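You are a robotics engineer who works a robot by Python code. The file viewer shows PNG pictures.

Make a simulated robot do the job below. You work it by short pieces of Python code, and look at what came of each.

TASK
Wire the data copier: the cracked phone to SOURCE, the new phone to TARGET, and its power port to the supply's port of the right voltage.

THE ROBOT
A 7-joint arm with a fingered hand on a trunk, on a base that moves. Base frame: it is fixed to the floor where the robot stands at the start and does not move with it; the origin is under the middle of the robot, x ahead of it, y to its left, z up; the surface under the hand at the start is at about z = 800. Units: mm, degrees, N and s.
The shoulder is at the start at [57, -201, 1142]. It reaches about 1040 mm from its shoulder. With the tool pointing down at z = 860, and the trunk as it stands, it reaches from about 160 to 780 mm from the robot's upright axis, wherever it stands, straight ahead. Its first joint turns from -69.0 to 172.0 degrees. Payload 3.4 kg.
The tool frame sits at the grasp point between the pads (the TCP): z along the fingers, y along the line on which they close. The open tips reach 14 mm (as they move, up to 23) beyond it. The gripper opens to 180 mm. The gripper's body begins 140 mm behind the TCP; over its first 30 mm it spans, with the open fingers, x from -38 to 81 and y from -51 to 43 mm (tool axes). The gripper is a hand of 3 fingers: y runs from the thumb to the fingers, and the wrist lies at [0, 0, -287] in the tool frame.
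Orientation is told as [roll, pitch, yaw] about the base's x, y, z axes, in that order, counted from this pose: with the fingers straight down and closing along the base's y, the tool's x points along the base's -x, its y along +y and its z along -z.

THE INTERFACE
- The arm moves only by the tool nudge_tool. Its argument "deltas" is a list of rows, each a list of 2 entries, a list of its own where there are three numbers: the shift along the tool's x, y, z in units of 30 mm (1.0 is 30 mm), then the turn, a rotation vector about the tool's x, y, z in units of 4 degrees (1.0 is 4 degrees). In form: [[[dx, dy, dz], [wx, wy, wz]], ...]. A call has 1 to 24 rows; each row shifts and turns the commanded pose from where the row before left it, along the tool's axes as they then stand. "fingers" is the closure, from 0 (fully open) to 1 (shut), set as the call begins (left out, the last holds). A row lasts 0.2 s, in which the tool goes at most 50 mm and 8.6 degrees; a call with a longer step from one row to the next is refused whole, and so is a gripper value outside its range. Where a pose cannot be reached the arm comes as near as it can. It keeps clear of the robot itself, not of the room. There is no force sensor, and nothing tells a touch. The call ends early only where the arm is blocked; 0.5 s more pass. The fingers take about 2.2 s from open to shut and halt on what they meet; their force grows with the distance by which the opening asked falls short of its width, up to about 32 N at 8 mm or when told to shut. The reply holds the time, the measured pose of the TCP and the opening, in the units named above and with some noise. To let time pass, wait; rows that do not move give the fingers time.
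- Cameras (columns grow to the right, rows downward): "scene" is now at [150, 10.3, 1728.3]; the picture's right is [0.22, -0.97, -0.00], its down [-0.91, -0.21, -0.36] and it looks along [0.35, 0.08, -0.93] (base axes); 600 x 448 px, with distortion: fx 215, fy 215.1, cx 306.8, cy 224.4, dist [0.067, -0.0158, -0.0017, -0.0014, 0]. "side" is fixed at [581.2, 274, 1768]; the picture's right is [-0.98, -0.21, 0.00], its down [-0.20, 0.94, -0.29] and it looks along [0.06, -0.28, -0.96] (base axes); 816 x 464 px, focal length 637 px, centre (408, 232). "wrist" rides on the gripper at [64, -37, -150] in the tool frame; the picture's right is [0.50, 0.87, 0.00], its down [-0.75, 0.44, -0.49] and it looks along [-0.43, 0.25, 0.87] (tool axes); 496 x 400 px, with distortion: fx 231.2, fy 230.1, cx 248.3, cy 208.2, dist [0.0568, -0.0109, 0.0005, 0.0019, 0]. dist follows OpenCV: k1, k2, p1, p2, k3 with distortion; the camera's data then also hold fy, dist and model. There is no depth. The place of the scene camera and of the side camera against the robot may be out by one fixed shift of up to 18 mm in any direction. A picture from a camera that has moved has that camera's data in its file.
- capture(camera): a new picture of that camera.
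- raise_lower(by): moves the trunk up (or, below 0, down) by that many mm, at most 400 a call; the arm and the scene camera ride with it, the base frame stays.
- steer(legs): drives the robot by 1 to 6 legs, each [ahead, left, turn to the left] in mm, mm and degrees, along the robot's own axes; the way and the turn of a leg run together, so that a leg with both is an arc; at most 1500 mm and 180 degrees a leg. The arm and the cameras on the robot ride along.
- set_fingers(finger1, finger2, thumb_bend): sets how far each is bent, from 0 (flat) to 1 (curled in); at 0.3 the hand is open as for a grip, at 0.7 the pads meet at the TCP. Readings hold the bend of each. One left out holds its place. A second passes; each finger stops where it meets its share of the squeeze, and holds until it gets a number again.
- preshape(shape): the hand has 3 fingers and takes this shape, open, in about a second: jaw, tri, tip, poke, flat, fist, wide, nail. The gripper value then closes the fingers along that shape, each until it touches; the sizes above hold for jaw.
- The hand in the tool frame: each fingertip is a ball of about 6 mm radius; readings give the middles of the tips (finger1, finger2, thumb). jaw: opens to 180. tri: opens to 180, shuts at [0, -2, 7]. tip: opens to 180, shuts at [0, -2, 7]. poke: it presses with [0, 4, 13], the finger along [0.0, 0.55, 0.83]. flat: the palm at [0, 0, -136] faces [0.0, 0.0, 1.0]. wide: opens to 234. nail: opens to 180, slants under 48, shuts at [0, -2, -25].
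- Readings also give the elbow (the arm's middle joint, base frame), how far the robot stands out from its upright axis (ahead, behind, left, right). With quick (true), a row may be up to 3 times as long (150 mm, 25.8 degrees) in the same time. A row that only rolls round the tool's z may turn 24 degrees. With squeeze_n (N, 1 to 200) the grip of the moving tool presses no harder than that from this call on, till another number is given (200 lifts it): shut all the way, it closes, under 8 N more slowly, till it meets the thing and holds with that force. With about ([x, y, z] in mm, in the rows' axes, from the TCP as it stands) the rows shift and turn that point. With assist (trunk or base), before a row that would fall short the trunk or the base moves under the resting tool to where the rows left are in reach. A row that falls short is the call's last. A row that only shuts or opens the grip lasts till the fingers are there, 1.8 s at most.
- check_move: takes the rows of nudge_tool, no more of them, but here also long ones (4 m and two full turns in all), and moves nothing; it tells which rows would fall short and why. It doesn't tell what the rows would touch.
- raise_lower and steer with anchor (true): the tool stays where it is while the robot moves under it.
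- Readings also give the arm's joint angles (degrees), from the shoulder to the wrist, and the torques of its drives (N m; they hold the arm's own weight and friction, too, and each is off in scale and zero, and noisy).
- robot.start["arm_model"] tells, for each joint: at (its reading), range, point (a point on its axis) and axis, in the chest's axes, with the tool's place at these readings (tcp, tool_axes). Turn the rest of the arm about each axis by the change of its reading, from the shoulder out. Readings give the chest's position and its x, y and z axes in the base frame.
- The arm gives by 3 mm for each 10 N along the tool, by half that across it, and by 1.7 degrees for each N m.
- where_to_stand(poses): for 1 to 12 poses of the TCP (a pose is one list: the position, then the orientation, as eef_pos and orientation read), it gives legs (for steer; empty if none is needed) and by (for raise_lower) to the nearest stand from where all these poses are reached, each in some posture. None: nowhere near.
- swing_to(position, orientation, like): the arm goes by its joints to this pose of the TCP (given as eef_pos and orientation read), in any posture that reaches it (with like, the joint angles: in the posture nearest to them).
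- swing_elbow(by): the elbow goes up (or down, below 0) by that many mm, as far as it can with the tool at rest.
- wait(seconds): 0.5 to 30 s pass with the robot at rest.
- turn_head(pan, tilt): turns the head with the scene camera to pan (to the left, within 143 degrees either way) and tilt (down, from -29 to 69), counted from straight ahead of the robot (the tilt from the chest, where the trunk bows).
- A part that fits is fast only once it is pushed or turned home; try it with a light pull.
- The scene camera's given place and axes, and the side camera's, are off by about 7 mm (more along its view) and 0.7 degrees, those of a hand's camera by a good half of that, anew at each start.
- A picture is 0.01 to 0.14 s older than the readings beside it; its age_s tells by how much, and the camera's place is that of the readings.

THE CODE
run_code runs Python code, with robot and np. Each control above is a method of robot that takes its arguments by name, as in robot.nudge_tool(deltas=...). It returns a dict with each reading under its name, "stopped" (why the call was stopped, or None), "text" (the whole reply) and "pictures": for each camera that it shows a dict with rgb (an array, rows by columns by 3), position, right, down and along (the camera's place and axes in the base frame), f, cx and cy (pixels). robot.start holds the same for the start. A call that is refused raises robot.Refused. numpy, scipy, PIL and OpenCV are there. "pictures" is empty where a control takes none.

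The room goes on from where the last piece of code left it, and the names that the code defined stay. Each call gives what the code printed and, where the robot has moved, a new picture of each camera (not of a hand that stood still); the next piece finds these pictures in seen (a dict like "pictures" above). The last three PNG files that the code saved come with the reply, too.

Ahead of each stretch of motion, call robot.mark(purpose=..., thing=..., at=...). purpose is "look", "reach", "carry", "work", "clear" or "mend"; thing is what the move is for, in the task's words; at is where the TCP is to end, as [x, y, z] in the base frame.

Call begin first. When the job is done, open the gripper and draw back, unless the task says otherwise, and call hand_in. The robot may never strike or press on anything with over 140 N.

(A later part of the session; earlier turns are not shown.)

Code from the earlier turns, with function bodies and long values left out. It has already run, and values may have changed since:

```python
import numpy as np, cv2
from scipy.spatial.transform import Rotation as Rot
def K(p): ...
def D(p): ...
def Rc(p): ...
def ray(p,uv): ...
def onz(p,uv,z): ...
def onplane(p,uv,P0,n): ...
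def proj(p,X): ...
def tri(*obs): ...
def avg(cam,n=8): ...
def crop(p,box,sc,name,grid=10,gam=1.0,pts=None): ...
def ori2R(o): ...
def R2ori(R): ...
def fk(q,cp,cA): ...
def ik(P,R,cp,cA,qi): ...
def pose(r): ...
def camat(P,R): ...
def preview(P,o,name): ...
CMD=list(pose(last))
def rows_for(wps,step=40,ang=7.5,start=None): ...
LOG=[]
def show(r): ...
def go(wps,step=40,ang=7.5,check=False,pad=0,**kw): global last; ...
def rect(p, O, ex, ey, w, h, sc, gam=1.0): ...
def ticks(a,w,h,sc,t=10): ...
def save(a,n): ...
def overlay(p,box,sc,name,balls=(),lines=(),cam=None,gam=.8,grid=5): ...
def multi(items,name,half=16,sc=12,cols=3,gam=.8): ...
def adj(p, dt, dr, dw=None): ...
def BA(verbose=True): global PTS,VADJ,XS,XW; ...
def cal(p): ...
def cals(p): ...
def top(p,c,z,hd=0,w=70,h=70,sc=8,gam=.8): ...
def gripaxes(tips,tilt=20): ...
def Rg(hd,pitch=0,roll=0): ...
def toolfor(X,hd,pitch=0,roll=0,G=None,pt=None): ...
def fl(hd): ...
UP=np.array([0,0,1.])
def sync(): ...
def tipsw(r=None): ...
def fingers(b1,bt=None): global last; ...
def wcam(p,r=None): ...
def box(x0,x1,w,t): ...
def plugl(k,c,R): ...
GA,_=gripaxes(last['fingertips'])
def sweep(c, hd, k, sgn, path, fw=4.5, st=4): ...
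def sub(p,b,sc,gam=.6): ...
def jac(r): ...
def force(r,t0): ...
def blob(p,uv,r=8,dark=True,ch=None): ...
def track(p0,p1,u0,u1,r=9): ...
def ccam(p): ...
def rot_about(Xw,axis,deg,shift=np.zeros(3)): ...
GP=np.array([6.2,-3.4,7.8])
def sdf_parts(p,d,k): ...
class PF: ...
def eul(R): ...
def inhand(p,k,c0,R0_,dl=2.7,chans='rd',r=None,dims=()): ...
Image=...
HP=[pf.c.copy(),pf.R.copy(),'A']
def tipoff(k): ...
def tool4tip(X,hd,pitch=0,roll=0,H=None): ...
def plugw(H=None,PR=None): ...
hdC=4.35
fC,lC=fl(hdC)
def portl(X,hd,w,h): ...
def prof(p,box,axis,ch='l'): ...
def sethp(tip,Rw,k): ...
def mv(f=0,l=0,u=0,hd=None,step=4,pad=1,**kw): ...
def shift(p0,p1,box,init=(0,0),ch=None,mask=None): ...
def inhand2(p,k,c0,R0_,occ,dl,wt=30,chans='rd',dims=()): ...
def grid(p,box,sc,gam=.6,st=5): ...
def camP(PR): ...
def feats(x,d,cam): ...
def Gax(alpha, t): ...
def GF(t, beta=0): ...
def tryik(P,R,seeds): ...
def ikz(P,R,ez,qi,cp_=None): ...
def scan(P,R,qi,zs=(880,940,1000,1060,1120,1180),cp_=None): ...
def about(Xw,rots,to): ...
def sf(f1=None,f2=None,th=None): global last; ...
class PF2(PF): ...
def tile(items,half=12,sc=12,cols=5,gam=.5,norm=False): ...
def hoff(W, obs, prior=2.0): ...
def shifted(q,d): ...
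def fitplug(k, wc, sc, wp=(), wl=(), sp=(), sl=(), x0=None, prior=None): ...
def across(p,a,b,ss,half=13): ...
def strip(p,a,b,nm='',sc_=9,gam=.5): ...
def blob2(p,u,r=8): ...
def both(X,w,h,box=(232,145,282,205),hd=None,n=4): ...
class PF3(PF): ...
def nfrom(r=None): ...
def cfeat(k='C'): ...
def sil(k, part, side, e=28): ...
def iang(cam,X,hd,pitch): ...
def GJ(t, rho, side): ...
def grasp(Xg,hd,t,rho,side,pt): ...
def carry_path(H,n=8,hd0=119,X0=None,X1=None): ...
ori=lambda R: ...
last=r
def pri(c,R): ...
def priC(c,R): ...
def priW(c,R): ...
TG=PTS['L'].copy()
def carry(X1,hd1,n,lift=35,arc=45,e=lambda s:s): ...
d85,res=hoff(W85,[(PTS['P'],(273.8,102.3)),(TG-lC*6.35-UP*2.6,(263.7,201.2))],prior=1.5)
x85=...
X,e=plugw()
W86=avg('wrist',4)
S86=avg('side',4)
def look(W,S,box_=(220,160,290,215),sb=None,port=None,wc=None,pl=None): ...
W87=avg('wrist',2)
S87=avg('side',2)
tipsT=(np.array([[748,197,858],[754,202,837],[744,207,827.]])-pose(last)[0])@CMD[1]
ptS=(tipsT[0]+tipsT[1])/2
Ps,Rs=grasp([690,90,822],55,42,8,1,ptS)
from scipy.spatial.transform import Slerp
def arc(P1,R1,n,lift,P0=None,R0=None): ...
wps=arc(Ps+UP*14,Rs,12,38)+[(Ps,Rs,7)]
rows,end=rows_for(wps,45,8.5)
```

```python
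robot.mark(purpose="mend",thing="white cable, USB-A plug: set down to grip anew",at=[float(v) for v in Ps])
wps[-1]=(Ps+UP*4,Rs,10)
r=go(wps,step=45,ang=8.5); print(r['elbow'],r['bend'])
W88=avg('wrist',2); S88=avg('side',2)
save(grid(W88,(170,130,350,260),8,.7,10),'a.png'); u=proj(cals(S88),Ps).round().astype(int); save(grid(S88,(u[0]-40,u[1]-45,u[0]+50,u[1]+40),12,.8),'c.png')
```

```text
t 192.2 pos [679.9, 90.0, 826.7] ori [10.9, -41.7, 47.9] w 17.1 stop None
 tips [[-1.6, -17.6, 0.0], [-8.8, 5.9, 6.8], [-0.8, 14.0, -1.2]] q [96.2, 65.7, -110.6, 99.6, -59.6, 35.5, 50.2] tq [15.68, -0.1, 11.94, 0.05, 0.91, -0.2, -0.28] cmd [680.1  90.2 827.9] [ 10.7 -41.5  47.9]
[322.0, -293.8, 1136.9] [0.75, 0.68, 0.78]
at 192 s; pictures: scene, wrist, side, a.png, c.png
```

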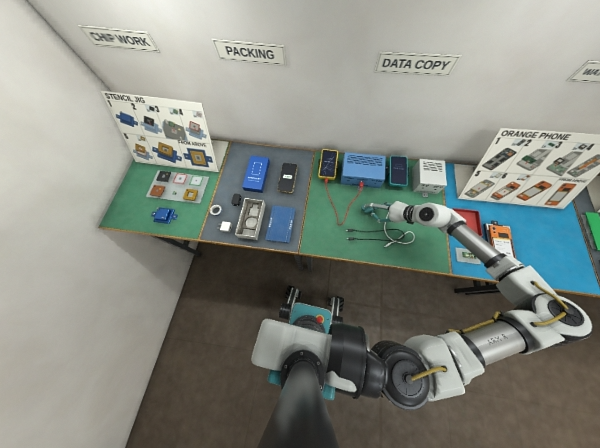

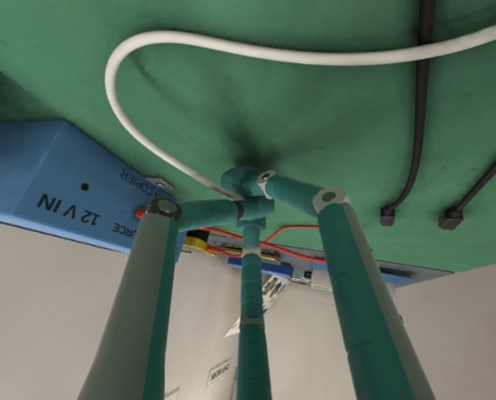

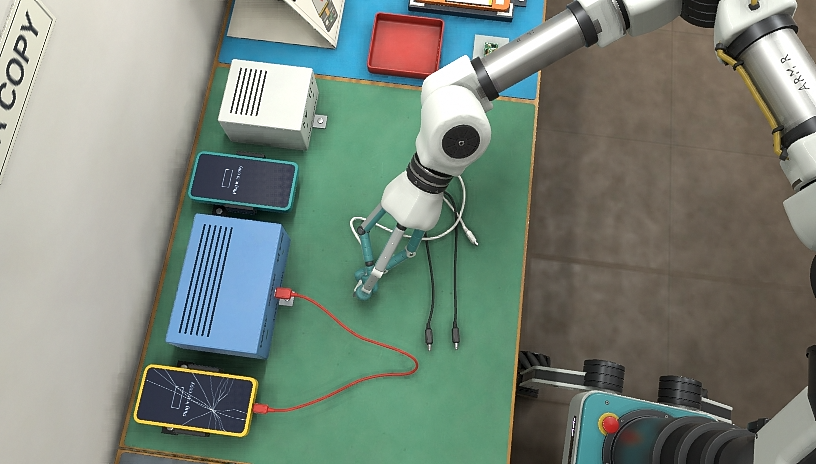

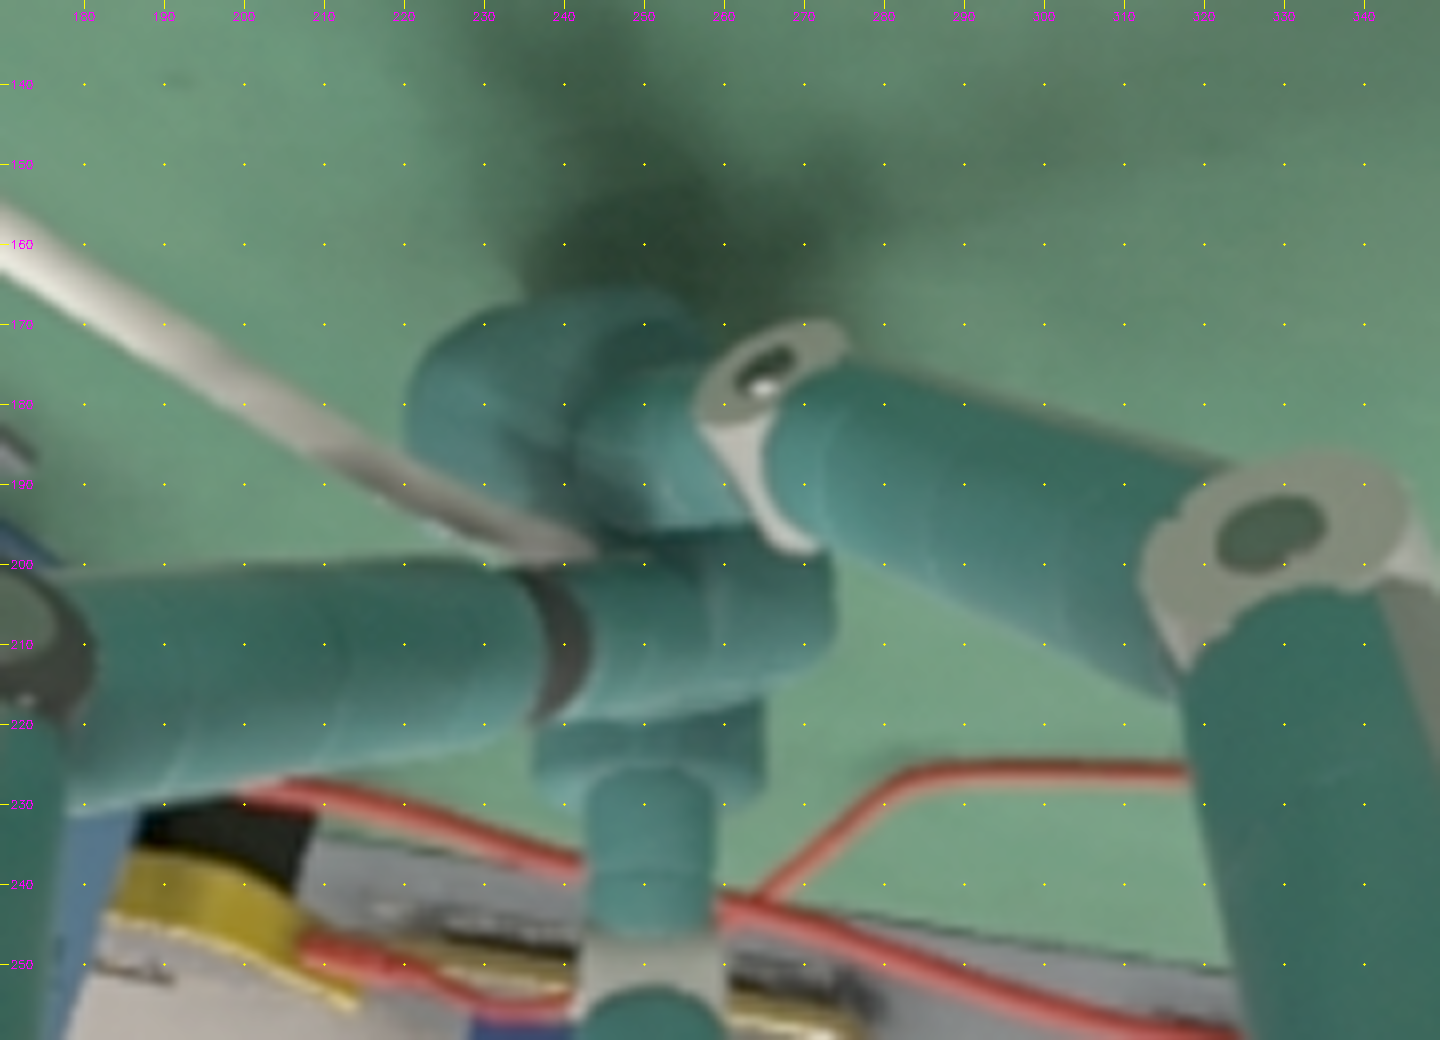

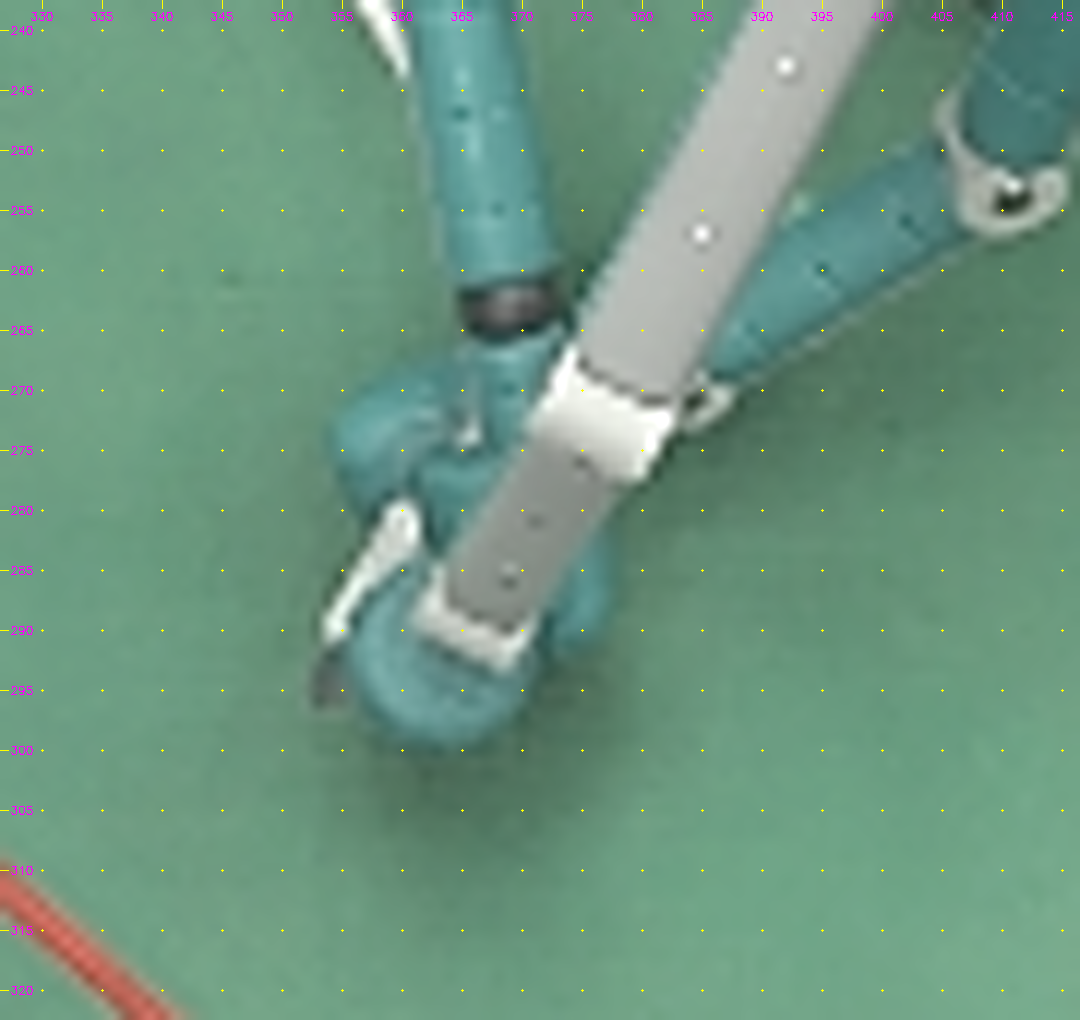

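```python
r=go([(Ps-UP*2,Rs,6)],squeeze_n=22)
sf(.675,.61,.57)
W89=avg('wrist',1); S89=avg('side',1)
save(grid(W89,(170,110,350,240),8,.7,10),'a.png'); save(grid(S89,(u[0]-50,u[1]-65,u[0]+50,u[1]+40),10,.8),'c.png')
```

```text
t 193.4 pos [678.5, 89.8, 822.2] ori [10.9, -41.7, 47.8] w 17.8 stop None
 tips [[-2.1, -18.8, -0.2], [-4.9, 2.7, 6.3], [-0.8, 14.0, -1.2]] q [95.5, 65.7, -110.5, 99.5, -59.3, 35.1, 49.6] tq [14.9, -0.33, 11.01, 0.39, 0.68, -0.34, -0.27] cmd [680.1  90.2 821.9] [ 10.7 -41.5  47.9]
bend [0.67, 0.61, 0.56] tips [[14.1, -3.7, 9.2], [-23.0, 12.0, 6.9], [0.2, -38.2, 7.0]] pos [680.3, 92.0, 823.8] [11.1, -41.7, 47.9] None
at 195 s; pictures: scene, wrist, side, a.png, c.png
```

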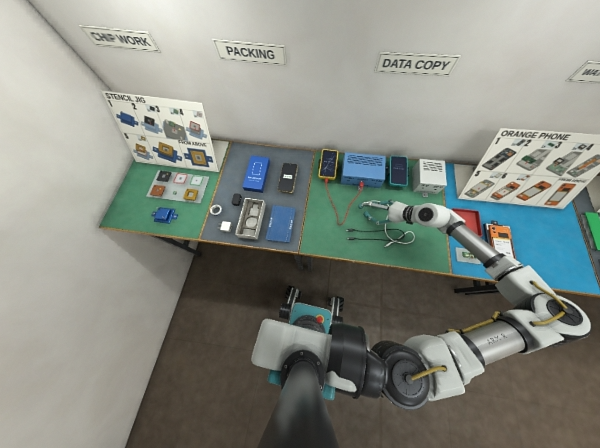

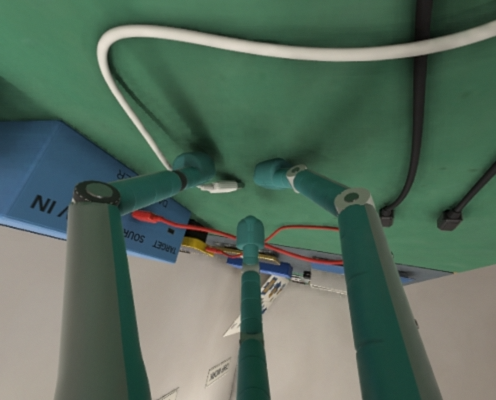

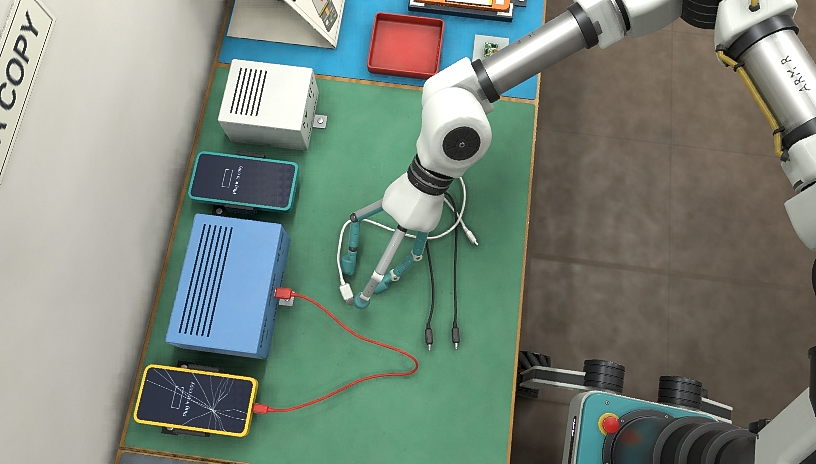

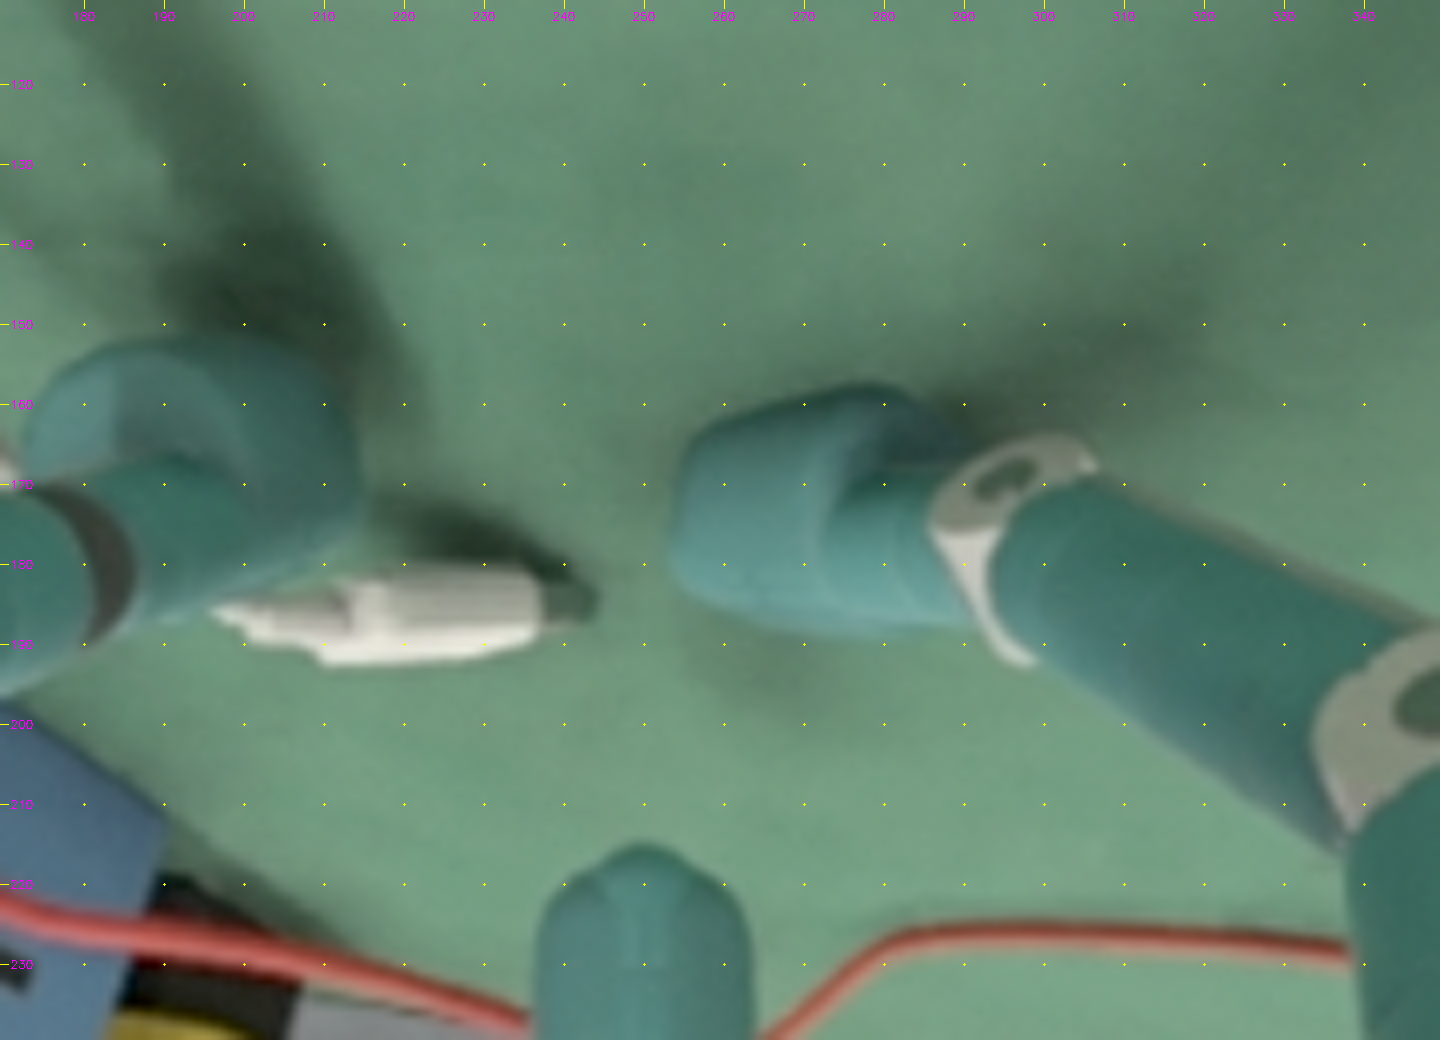

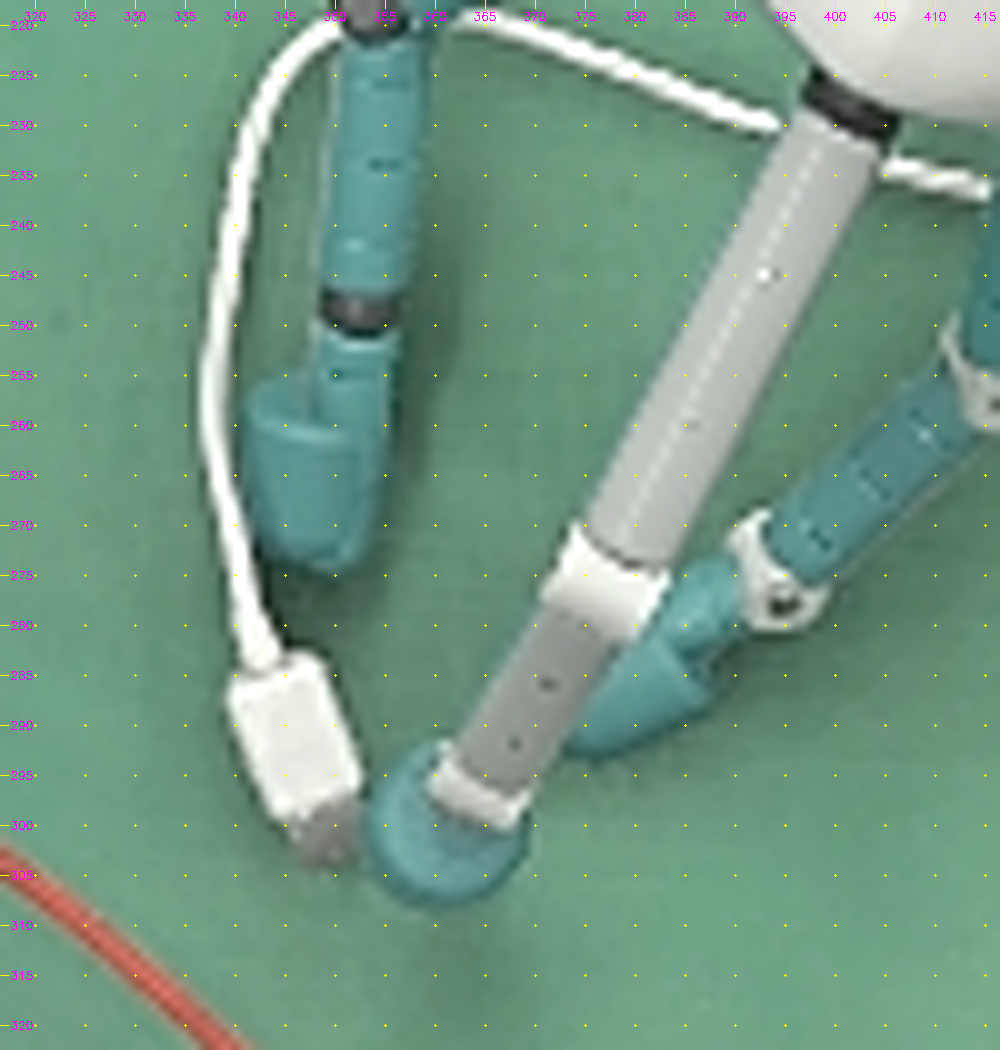

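```python
r=go([(CMD[0]+UP*40,CMD[1],20)])
W90=avg('wrist',3); S90=avg('side',3)
save(grid(W90,(150,60,330,190),8,.7,10),'a.png'); save(grid(S90,(320,160,500,320),6,.8,10),'c.png')
```

```text
t 196.0 pos [678.4, 91.1, 861.1] ori [10.8, -41.6, 47.9] w 30.1 stop None
 tips [[12.2, 5.2, 7.7], [-23.0, 12.0, 6.9], [0.2, -38.2, 7.0]] q [99.5, 66.6, -109.3, 101.1, -60.7, 39.0, 53.8] tq [16.25, -1.0, 12.13, 0.17, 1.0, -0.21, -0.28] cmd [680.1  90.2 861.9] [ 10.7 -41.5  47.9]
at 196 s; pictures: scene, wrist, side, a.png, c.png
```

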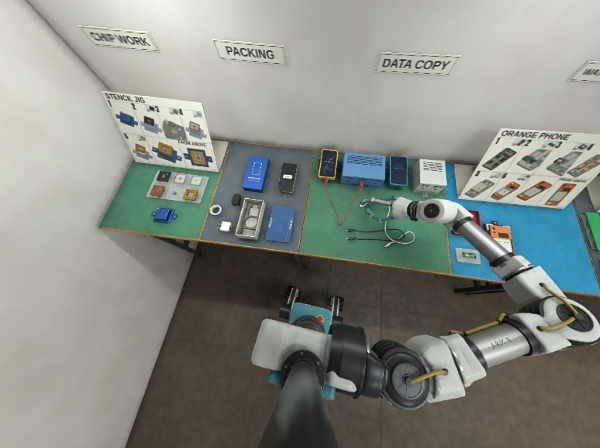

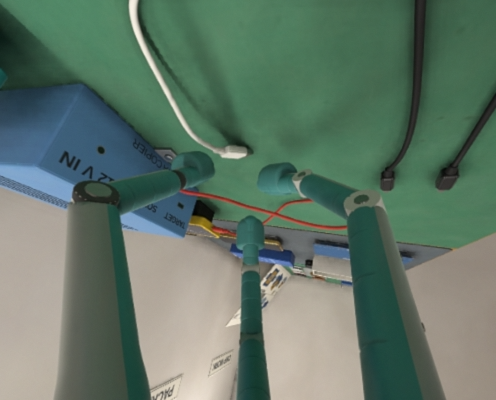

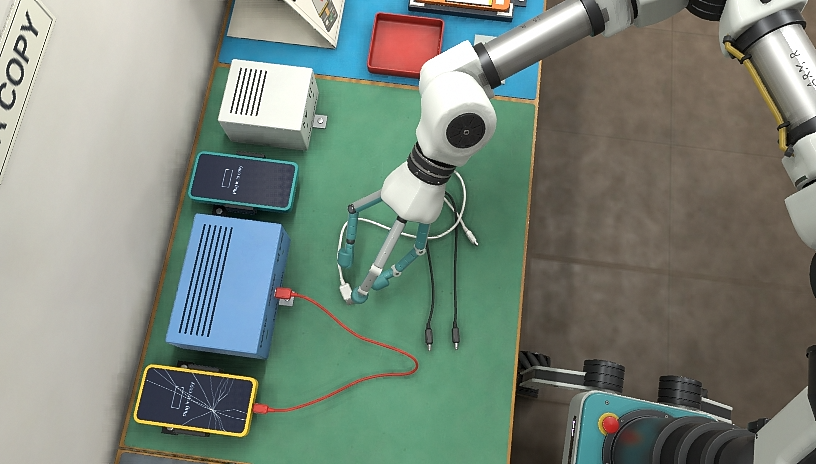

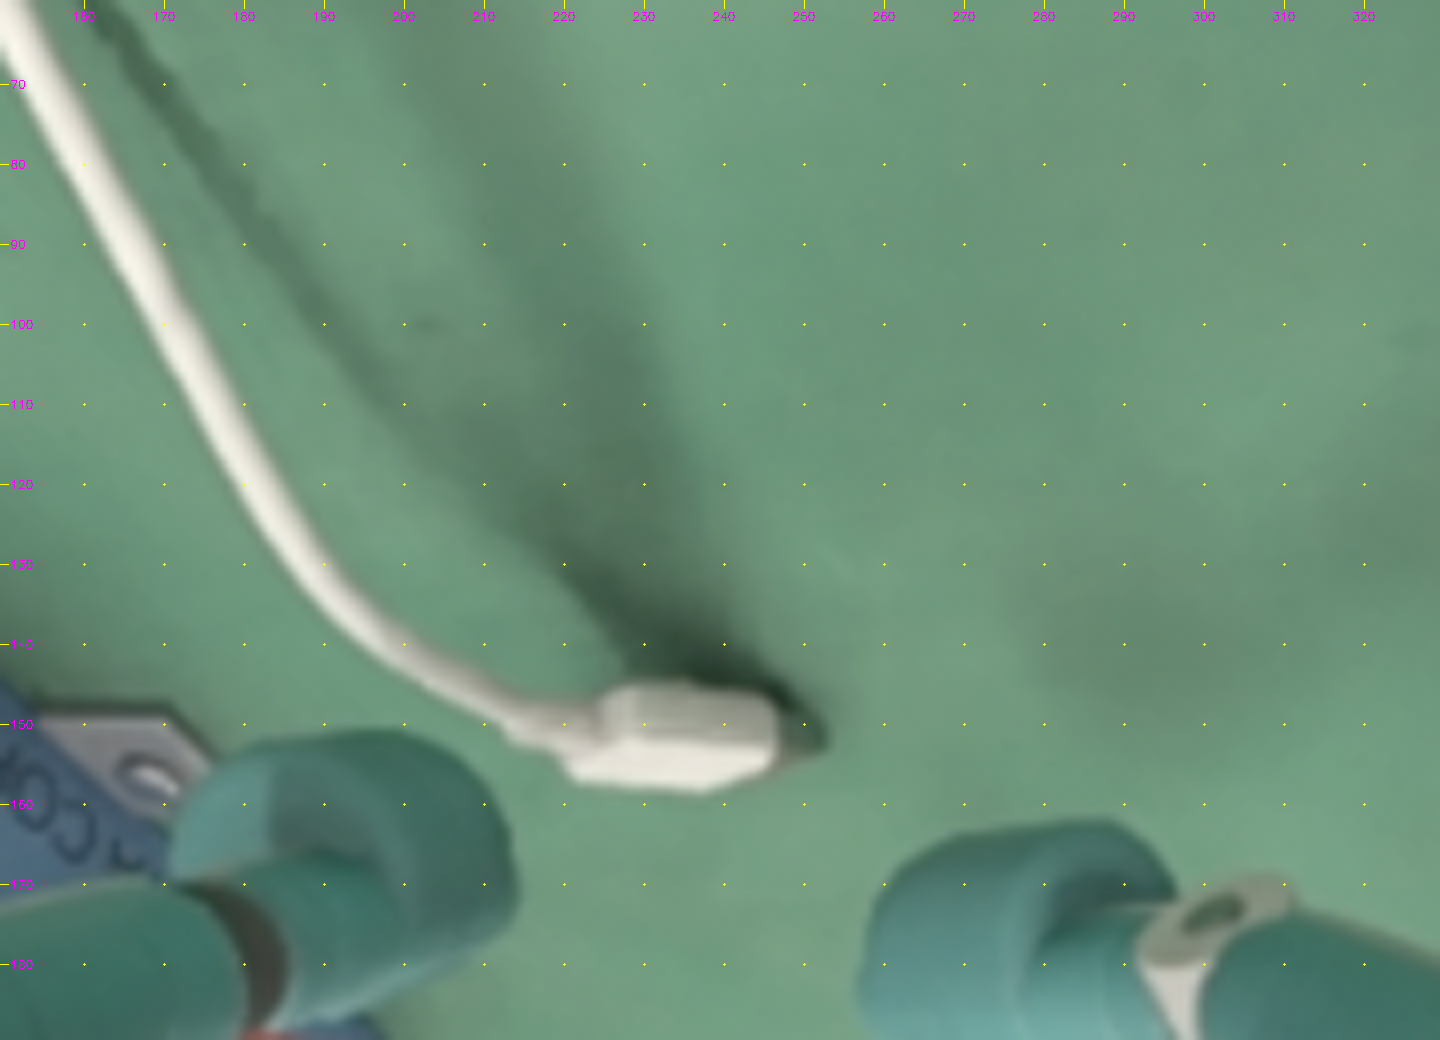

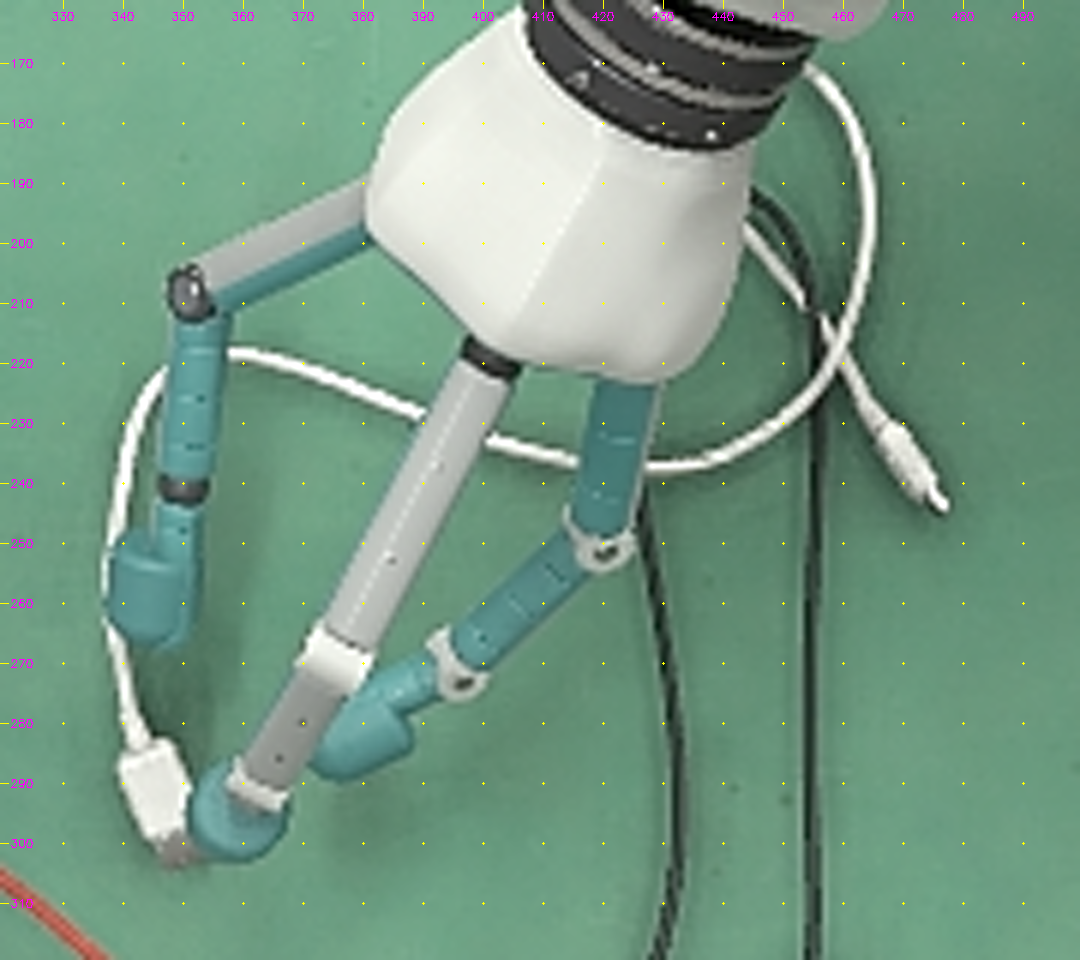

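```python
print(GA,GP)
for r_ in LOG:
    if 40<r_['clock']<124:
        t_=np.array(r_['fingertips']); P_,R_=pose(r_); tw=P_+t_@R_.T
        print(r_['clock'],r_['eef_pos'],r_['orientation'],r_['bend'],r_['fingertips'][0],r_['fingertips'][2],'d13',np.linalg.norm(t_[0]-t_[2]).round(1),'z',tw[[0,2],2].round(1))
```

```text
[[-0.83  0.48 -0.29]
 [ 0.45  0.88  0.17]
 [ 0.34  0.01 -0.94]] [ 6.2 -3.4  7.8]
41.0 [642.1, 86.1, 818.5] [10.6, -17.1, 67.7] [0.67, 0.72, 0.69] [11.5, 7.6, 7.3] [-0.1, -10.3, 7.4] d13 21.3 z [809.6 809.8]
42.5 [642.1, 86.0, 818.2] [10.6, -17.1, 67.7] [0.65, 0.72, 0.65] [13.7, 7.6, 7.2] [-0.6, -17.7, 8.5] d13 29.1 z [808.7 807.3]
43.6 [643.5, 88.3, 818.0] [10.5, -17.2, 67.8] [0.65, 0.72, 0.63] [14.7, 7.8, 7.1] [0.5, -19.5, 7.4] d13 30.8 z [808.3 807.5]
45.1 [644.5, 87.0, 818.6] [10.4, -17.2, 67.7] [0.69, 0.71, 0.67] [8.2, 3.0, 6.2] [0.1, -12.6, 8.7] d13 17.8 z [810.9 808.2]
46.7 [642.4, 86.8, 818.2] [10.6, -17.2, 67.8] [0.67, 0.72, 0.67] [11.6, 6.5, 5.9] [0.7, -12.1, 6.8] d13 21.6 z [810.4 809.5]
47.9 [642.1, 85.6, 818.2] [7.6, -18.7, 68.9] [0.69, 0.71, 0.69] [4.8, 9.6, 6.3] [-0.1, -10.7, 9.0] d13 21.1 z [811.9 808.4]
49.5 [658.7, 87.9, 818.3] [9.5, -17.5, 68.3] [0.7, 0.72, 0.68] [-3.3, 14.8, 6.6] [-0.4, -10.6, 6.7] d13 25.6 z [815.4 810.4]
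51.2 [658.7, 87.8, 818.4] [9.4, -17.6, 68.3] [0.64, 0.72, 0.64] [13.7, 14.7, 6.9] [-0.2, -19.3, 6.7] d13 36.7 z [810.1 809.2]
52.4 [658.5, 90.5, 819.3] [9.3, -17.6, 68.3] [0.64, 0.72, 0.64] [13.7, 14.7, 6.9] [-0.2, -19.3, 6.7] d13 36.7 z [810.9 810.1]
53.9 [658.0, 91.7, 817.5] [9.5, -17.6, 68.3] [0.66, 0.72, 0.68] [14.0, 8.5, 3.6] [0.2, -10.6, 7.2] d13 23.8 z [811.2 809. ]
55.5 [658.9, 91.0, 817.7] [9.4, -17.6, 68.3] [0.65, 0.16, 0.68] [15.3, 8.6, 7.6] [0.2, -10.6, 7.2] d13 24.4 z [807.3 809.2]
57.0 [657.5, 90.7, 819.0] [12.5, -16.0, 67.4] [0.65, 0.01, 0.69] [13.4, 8.0, 9.2] [0.3, -11.2, 8.9] d13 23.2 z [808.3 808.2]
59.0 [659.1, 97.8, 818.0] [11.1, -17.0, 58.6] [0.63, 0.01, 0.7] [25.7, 2.0, 3.9] [-0.1, -7.1, 6.6] d13 27.5 z [807.2 810.5]
60.1 [658.9, 98.1, 831.5] [11.2, -17.0, 58.6] [0.65, 0.0, 0.68] [14.2, 8.2, 6.9] [-0.4, -10.8, 7.2] d13 24.0 z [822.4 822.9]
61.6 [600.8, 73.6, 844.0] [10.4, -17.3, 70.5] [0.65, 0.0, 0.68] [14.2, 8.2, 6.9] [-0.4, -10.8, 7.2] d13 24.0 z [834.7 835.5]
63.1 [600.6, 73.3, 843.7] [10.4, -17.3, 70.5] [0.62, 0.63, 0.6] [20.3, 12.3, 7.6] [0.2, -29.0, 7.6] d13 45.9 z [832.6 831.5]
65.5 [621.9, 75.2, 820.0] [10.4, -17.3, 70.5] [0.62, 0.72, 0.6] [20.3, 12.3, 7.6] [0.2, -29.0, 7.6] d13 45.9 z [808.9 807.8]
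66.4 [622.0, 75.2, 820.0] [10.4, -17.3, 70.5] [0.65, 0.72, 0.65] [14.5, 9.2, 6.6] [0.6, -18.3, 7.3] d13 30.8 z [811.1 809.8]
67.9 [621.9, 75.1, 820.0] [10.4, -17.3, 70.5] [0.65, 0.2, 0.65] [14.5, 9.2, 6.6] [0.6, -18.3, 7.3] d13 30.8 z [811.1 809.8]
68.9 [605.1, 73.6, 837.1] [10.3, -17.3, 70.5] [0.65, 0.0, 0.65] [14.5, 9.2, 6.6] [0.6, -18.3, 7.3] d13 30.8 z [828.2 826.9]
70.3 [604.8, 73.5, 837.0] [10.4, -17.3, 70.5] [0.62, 0.58, 0.6] [20.9, 12.0, 7.0] [0.0, -29.3, 6.7] d13 46.3 z [826.3 825.7]
72.7 [630.3, 82.7, 819.6] [10.5, -17.3, 71.0] [0.62, 0.72, 0.6] [20.9, 12.0, 7.0] [0.0, -29.3, 6.7] d13 46.3 z [808.9 808.2]
73.6 [630.3, 82.8, 819.5] [10.5, -17.3, 71.0] [0.65, 0.72, 0.65] [14.8, 8.8, 6.2] [0.4, -17.9, 7.1] d13 30.3 z [810.8 809.6]
75.1 [630.1, 77.4, 818.7] [17.2, -27.6, 62.6] [0.65, 0.72, 0.65] [14.8, 8.8, 6.2] [-0.6, -16.8, 6.7] d13 29.9 z [808.9 808.9]
76.6 [630.2, 77.3, 819.0] [17.2, -27.6, 62.6] [0.66, 0.72, 0.66] [13.3, 6.4, 7.6] [0.1, -16.0, 8.5] d13 26.0 z [808.1 807.6]
78.4 [630.2, 77.5, 818.9] [17.2, -27.6, 62.6] [0.66, 0.18, 0.66] [13.6, 7.8, 7.0] [0.1, -16.0, 8.5] d13 27.4 z [808.7 807.5]
80.4 [632.0, 77.4, 843.9] [17.2, -27.6, 62.6] [0.67, 0.02, 0.63] [10.8, 5.4, 8.1] [0.7, -19.2, 6.1] d13 26.7 z [833.5 833.4]
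80.9 [631.9, 77.6, 844.2] [17.2, -27.6, 62.6] [0.67, 0.02, 0.63] [10.8, 5.4, 8.1] [0.7, -19.2, 6.1] d13 26.7 z [833.8 833.7]
81.4 [631.9, 77.6, 844.1] [17.2, -27.6, 62.6] [0.67, 0.02, 0.63] [10.8, 5.4, 8.1] [0.7, -19.2, 6.1] d13 26.7 z [833.7 833.6]
82.0 [631.9, 77.6, 844.1] [17.2, -27.6, 62.6] [0.67, 0.02, 0.63] [10.8, 5.4, 8.1] [0.7, -19.2, 6.1] d13 26.7 z [833.7 833.6]
85.8 [764.4, 135.4, 856.0] [18.4, -24.7, -21.0] [0.67, 0.02, 0.63] [10.8, 5.4, 8.1] [0.7, -19.2, 6.1] d13 26.7 z [846.1 844.9]
87.1 [781.9, 137.4, 854.4] [17.5, -21.2, -22.9] [0.67, 0.02, 0.63] [10.8, 5.4, 8.1] [0.7, -19.2, 6.1] d13 26.7 z [844.8 843.3]
88.0 [787.7, 136.2, 852.9] [17.4, -21.1, -22.8] [0.67, 0.02, 0.63] [10.8, 5.4, 8.1] [0.7, -19.2, 6.1] d13 26.7 z [843.3 841.9]
89.1 [794.0, 136.7, 854.2] [17.4, -21.1, -22.9] [0.67, 0.02, 0.63] [11.9, 5.0, 7.6] [0.7, -19.2, 6.1] d13 26.7 z [844.5 843.2]
90.6 [794.2, 136.5, 853.8] [17.4, -21.1, -22.9] [0.67, 0.02, 0.63] [11.9, 5.0, 7.6] [0.7, -19.2, 6.1] d13 26.7 z [844.1 842.8]
92.1 [795.3, 137.8, 853.4] [17.6, -21.2, -22.7] [0.67, 0.02, 0.69] [13.3, 6.6, 7.7] [-0.2, -11.0, 8.0] d13 22.2 z [843.6 843.3]
94.8 [745.6, 145.2, 823.7] [20.1, -25.6, -4.0] [0.67, 0.02, 0.69] [10.0, 7.9, 7.3] [-0.2, -11.0, 8.0] d13 21.5 z [815.6 813.6]
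96.2 [745.9, 148.5, 826.8] [20.2, -25.9, -3.9] [0.6, 0.0, 0.57] [25.5, 14.4, 7.2] [0.2, -38.7, 8.6] d13 58.8 z [814.1 807.4]
97.3 [735.0, 142.7, 870.3] [24.0, -22.0, -14.3] [0.6, 0.0, 0.57] [25.5, 14.4, 7.2] [0.4, -35.7, 7.2] d13 56.0 z [860.1 850.6]
98.8 [735.3, 142.2, 870.2] [24.0, -21.9, -14.3] [0.69, 0.61, 0.6] [8.3, 3.8, 7.1] [-0.1, -28.7, 6.5] d13 33.6 z [862.5 853.9]
102.7 [732.2, 133.9, 849.5] [-0.4, 40.2, -128.9] [0.69, 0.69, 0.6] [8.3, 3.8, 7.1] [-0.1, -28.7, 6.5] d13 33.6 z [849.4 844.6]
104.4 [736.2, 141.1, 818.1] [-0.2, 38.2, -129.3] [0.69, 0.69, 0.6] [8.3, 3.8, 7.1] [-0.1, -28.7, 6.5] d13 33.6 z [817.6 813. ]
105.7 [736.0, 140.7, 817.8] [-0.2, 38.2, -129.3] [0.69, 0.69, 0.69] [5.4, 6.5, 7.0] [-0.4, -10.1, 7.7] d13 17.6 z [815.6 811.5]
111.1 [759.8, 123.8, 843.3] [-84.8, 2.7, 146.8] [0.7, 0.7, 0.69] [5.2, 4.4, 6.7] [0.2, -11.1, 7.0] d13 16.3 z [838.6 853.7]
112.5 [779.7, 123.8, 839.1] [-84.9, 2.5, 146.7] [0.7, 0.7, 0.69] [5.2, 4.4, 6.7] [0.2, -11.1, 7.0] d13 16.3 z [834.4 849.5]
113.6 [784.1, 125.7, 837.9] [-84.9, 2.6, 146.9] [0.7, 0.69, 0.69] [5.5, 3.6, 6.3] [0.2, -11.1, 7.0] d13 15.6 z [834.  848.3]
115.3 [789.5, 123.6, 837.8] [-84.8, 2.4, 146.8] [0.68, 0.69, 0.7] [6.4, 7.1, 8.8] [-0.2, -7.2, 7.1] d13 15.8 z [830.2 844.3]
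116.6 [789.0, 123.2, 837.5] [-84.7, 2.5, 146.5] [0.69, 0.7, 0.69] [6.7, 5.5, 8.4] [0.2, -10.7, 8.0] d13 17.5 z [831.5 847.4]
117.6 [788.1, 124.5, 836.4] [-84.8, 2.6, 146.7] [0.69, 0.69, 0.68] [7.2, 4.3, 9.6] [0.5, -12.6, 8.3] d13 18.2 z [831.6 848.2]
118.5 [788.1, 124.5, 835.9] [-84.8, 2.6, 146.7] [0.69, 0.69, 0.67] [7.2, 4.3, 9.6] [0.3, -16.9, 8.5] d13 22.3 z [831.1 852. ]
120.0 [780.8, 126.8, 835.4] [-84.8, 2.6, 146.7] [0.69, 0.69, 0.66] [8.3, 4.6, 9.5] [-0.4, -18.7, 7.7] d13 24.9 z [830.3 853.3]
120.9 [780.7, 126.9, 835.6] [-84.8, 2.6, 146.7] [0.68, 0.71, 0.68] [9.3, 7.3, 8.5] [-0.3, -5.6, 4.8] d13 16.5 z [828.  840.7]
123.2 [784.2, 130.1, 841.4] [-75.5, -5.8, 137.9] [0.68, 0.7, 0.68] [7.9, 9.3, 8.5] [0.7, -4.8, 3.8] d13 16.5 z [829.5 845. ]
at 196 s; pictures: none, as the robot has not moved
```

```python
P89=CMD[0]-UP*38; q89=cal(dict(camat(np.array([680.3,92,823.8]),ori2R([11.1,-41.7,47.9])),rgb=W89['rgb'])); qs=cals(S89)
wc_=np.array([(205,187),(195,184),(168,167),(150,141),(130,112),(112,84),(103,62),(103,42),(116,32),(140,30),(170,35),(200,41),(250,49),(300,54),(350,55),(400,53),(450,46),(494,37)],float)
sc_=np.array([(343,284),(341,277),(339,268),(337.5,258),(338.5,245),(340.5,234),(344,225),(350,220),(357,218.5),(366,219.5),(378,224),(393,229.5),(410,235),(428,237.5),(440,236),(452,228),(461,214),(464.5,197),(462,180),(455,171)],float)
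from scipy.interpolate import splprep,splev
tck,_=splprep(sc_.T,s=2); SS=np.array(splev(np.linspace(0,1,400),tck)).T
out=[];j0=0
for u_ in wc_:
    es=[]
    for v in SS:
        X,e=tri((q89,u_),(qs,v)); es.append((e[0]+(100 if (X[2]<795 or X[2]>900) else 0),X))
    j=j0+int(np.argmin([e[0] for e in es[j0:j0+110]])); j0=j; out.append(es[j][1]); print(u_,SS[j].round(1),es[j][1].round(1),round(es[j][0],2))
```

```text
[205. 187.] [341.6 279.4] [719.7  92.6 820.1] 0.08
[195. 184.] [340.  273.1] [724.   83.9 822.3] 0.03
[168. 167.] [337.7 256.5] [733.3  59.7 822.7] 0.08
[150. 141.] [369.  220.3] [696.8  -0.3 844.6] 0.05
[130. 112.] [369.  220.3] [700.5  -5.1 836.7] 3.58
[112.  84.] [369.  220.3] [703.3  -9.6 829.9] 6.53
[103.  62.] [369.  220.3] [704.9 -12.5 824.3] 7.98
[103.  42.] [369.  220.3] [705.8 -14.6 817.8] 8.13
[116.  32.] [369.  220.3] [705.5 -14.8 811.7] 6.34
[140.  30.] [369.  220.3] [703.7 -13.6 806. ] 2.61
[170.  35.] [372.4 221.4] [696.  -11.5 804.3] 0.18
[200.  41.] [379.8 224.2] [683.8  -9.2 805.2] 0.08
[250.  49.] [391.  228.9] [664.8  -5.3 805.3] 0.11
[300.  54.] [401.8 233. ] [646.7  -2.2 805.1] 0.04
[350.  55.] [412.1 235.9] [629.7  -0.8 805.3] 0.11
[400.  53.] [421.5 237.3] [614.9  -1.2 806.6] 0.13
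[450.  46.] [429.8 237.3] [602.5  -3.4 808. ] 0.21
[494.  37.] [435.1 236.5] [594.3  -6.  809.4] 0.03
at 196 s; pictures: none, as the robot has not moved
```

```python
q90=ccam(W90); S89a=S89
c1,e_=tri((q90,(235,151.5)),(cals(S89),(346,291))); print(c1,e_)
def pri0(c,R): return np.r_[(c-c1)/5]
R1=Rg(125,-15,0)
pw=PF3(W90,q90,'A',c1,R1,chans='rb',occ=[[(195,135),(214,140),(210,160),(195,160)]])
ps=PF3(S89,cals(S89),'A',c1,R1,chans='rb',sig=.65,occ=[[(353,290),(370,290),(370,310),(353,310)],[(335,265),(355,265),(355,278),(335,278)]])
def fit2(pfs,c,R,prior,it=3,wts=None):
    wts=wts or [1]*len(pfs)
    for j in range(it):
        c0_,R0__=c.copy(),R.copy()
        un=lambda x:(c0_+R0__@x[:3],R0__@Rot.from_rotvec(np.radians(x[3:6]*3)).as_matrix())
        f=lambda x:np.r_[np.concatenate([w_*p_.res(*un(x)) for p_,w_ in zip(pfs,wts)]),prior(*un(x))]
        x=np.zeros(6); npri=len(prior(c,R))
        for i in range(6):
            r0=f(x); J=np.stack([(f(x+e*.15)-f(x-e*.15))/.3 for e in np.eye(6)],1); w=1/np.sqrt(1+(r0/2)**2); w[-npri:]=1
            dx=-np.linalg.solve(J.T@(J*w[:,None])+.5*np.eye(6),J.T@(w*r0)); x+=np.clip(dx,-2,2)
            if np.abs(dx).max()<.03: break
        c,R=un(x)
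        for p_ in pfs: p_.c,p_.R=c,R; p_.setmask()
    print(c,eul(R)); return c,R
c1,R1=fit2([pw,ps],c1,R1,pri0); pw.show('a.png'); ps.show('c.png')
print(min((c1+R1@np.array([20.25,s*5.2,-2.25]))[2] for s in(1,-1)))
```

```text
[709.99 107.11 811.76] [0.1023297887339161, 0.10232978873378787]
[711.17 106.81 812.35] [122.58 -26.24  -0.7 ]
801.3250280559128
at 196 s; pictures: a.png, c.png
```

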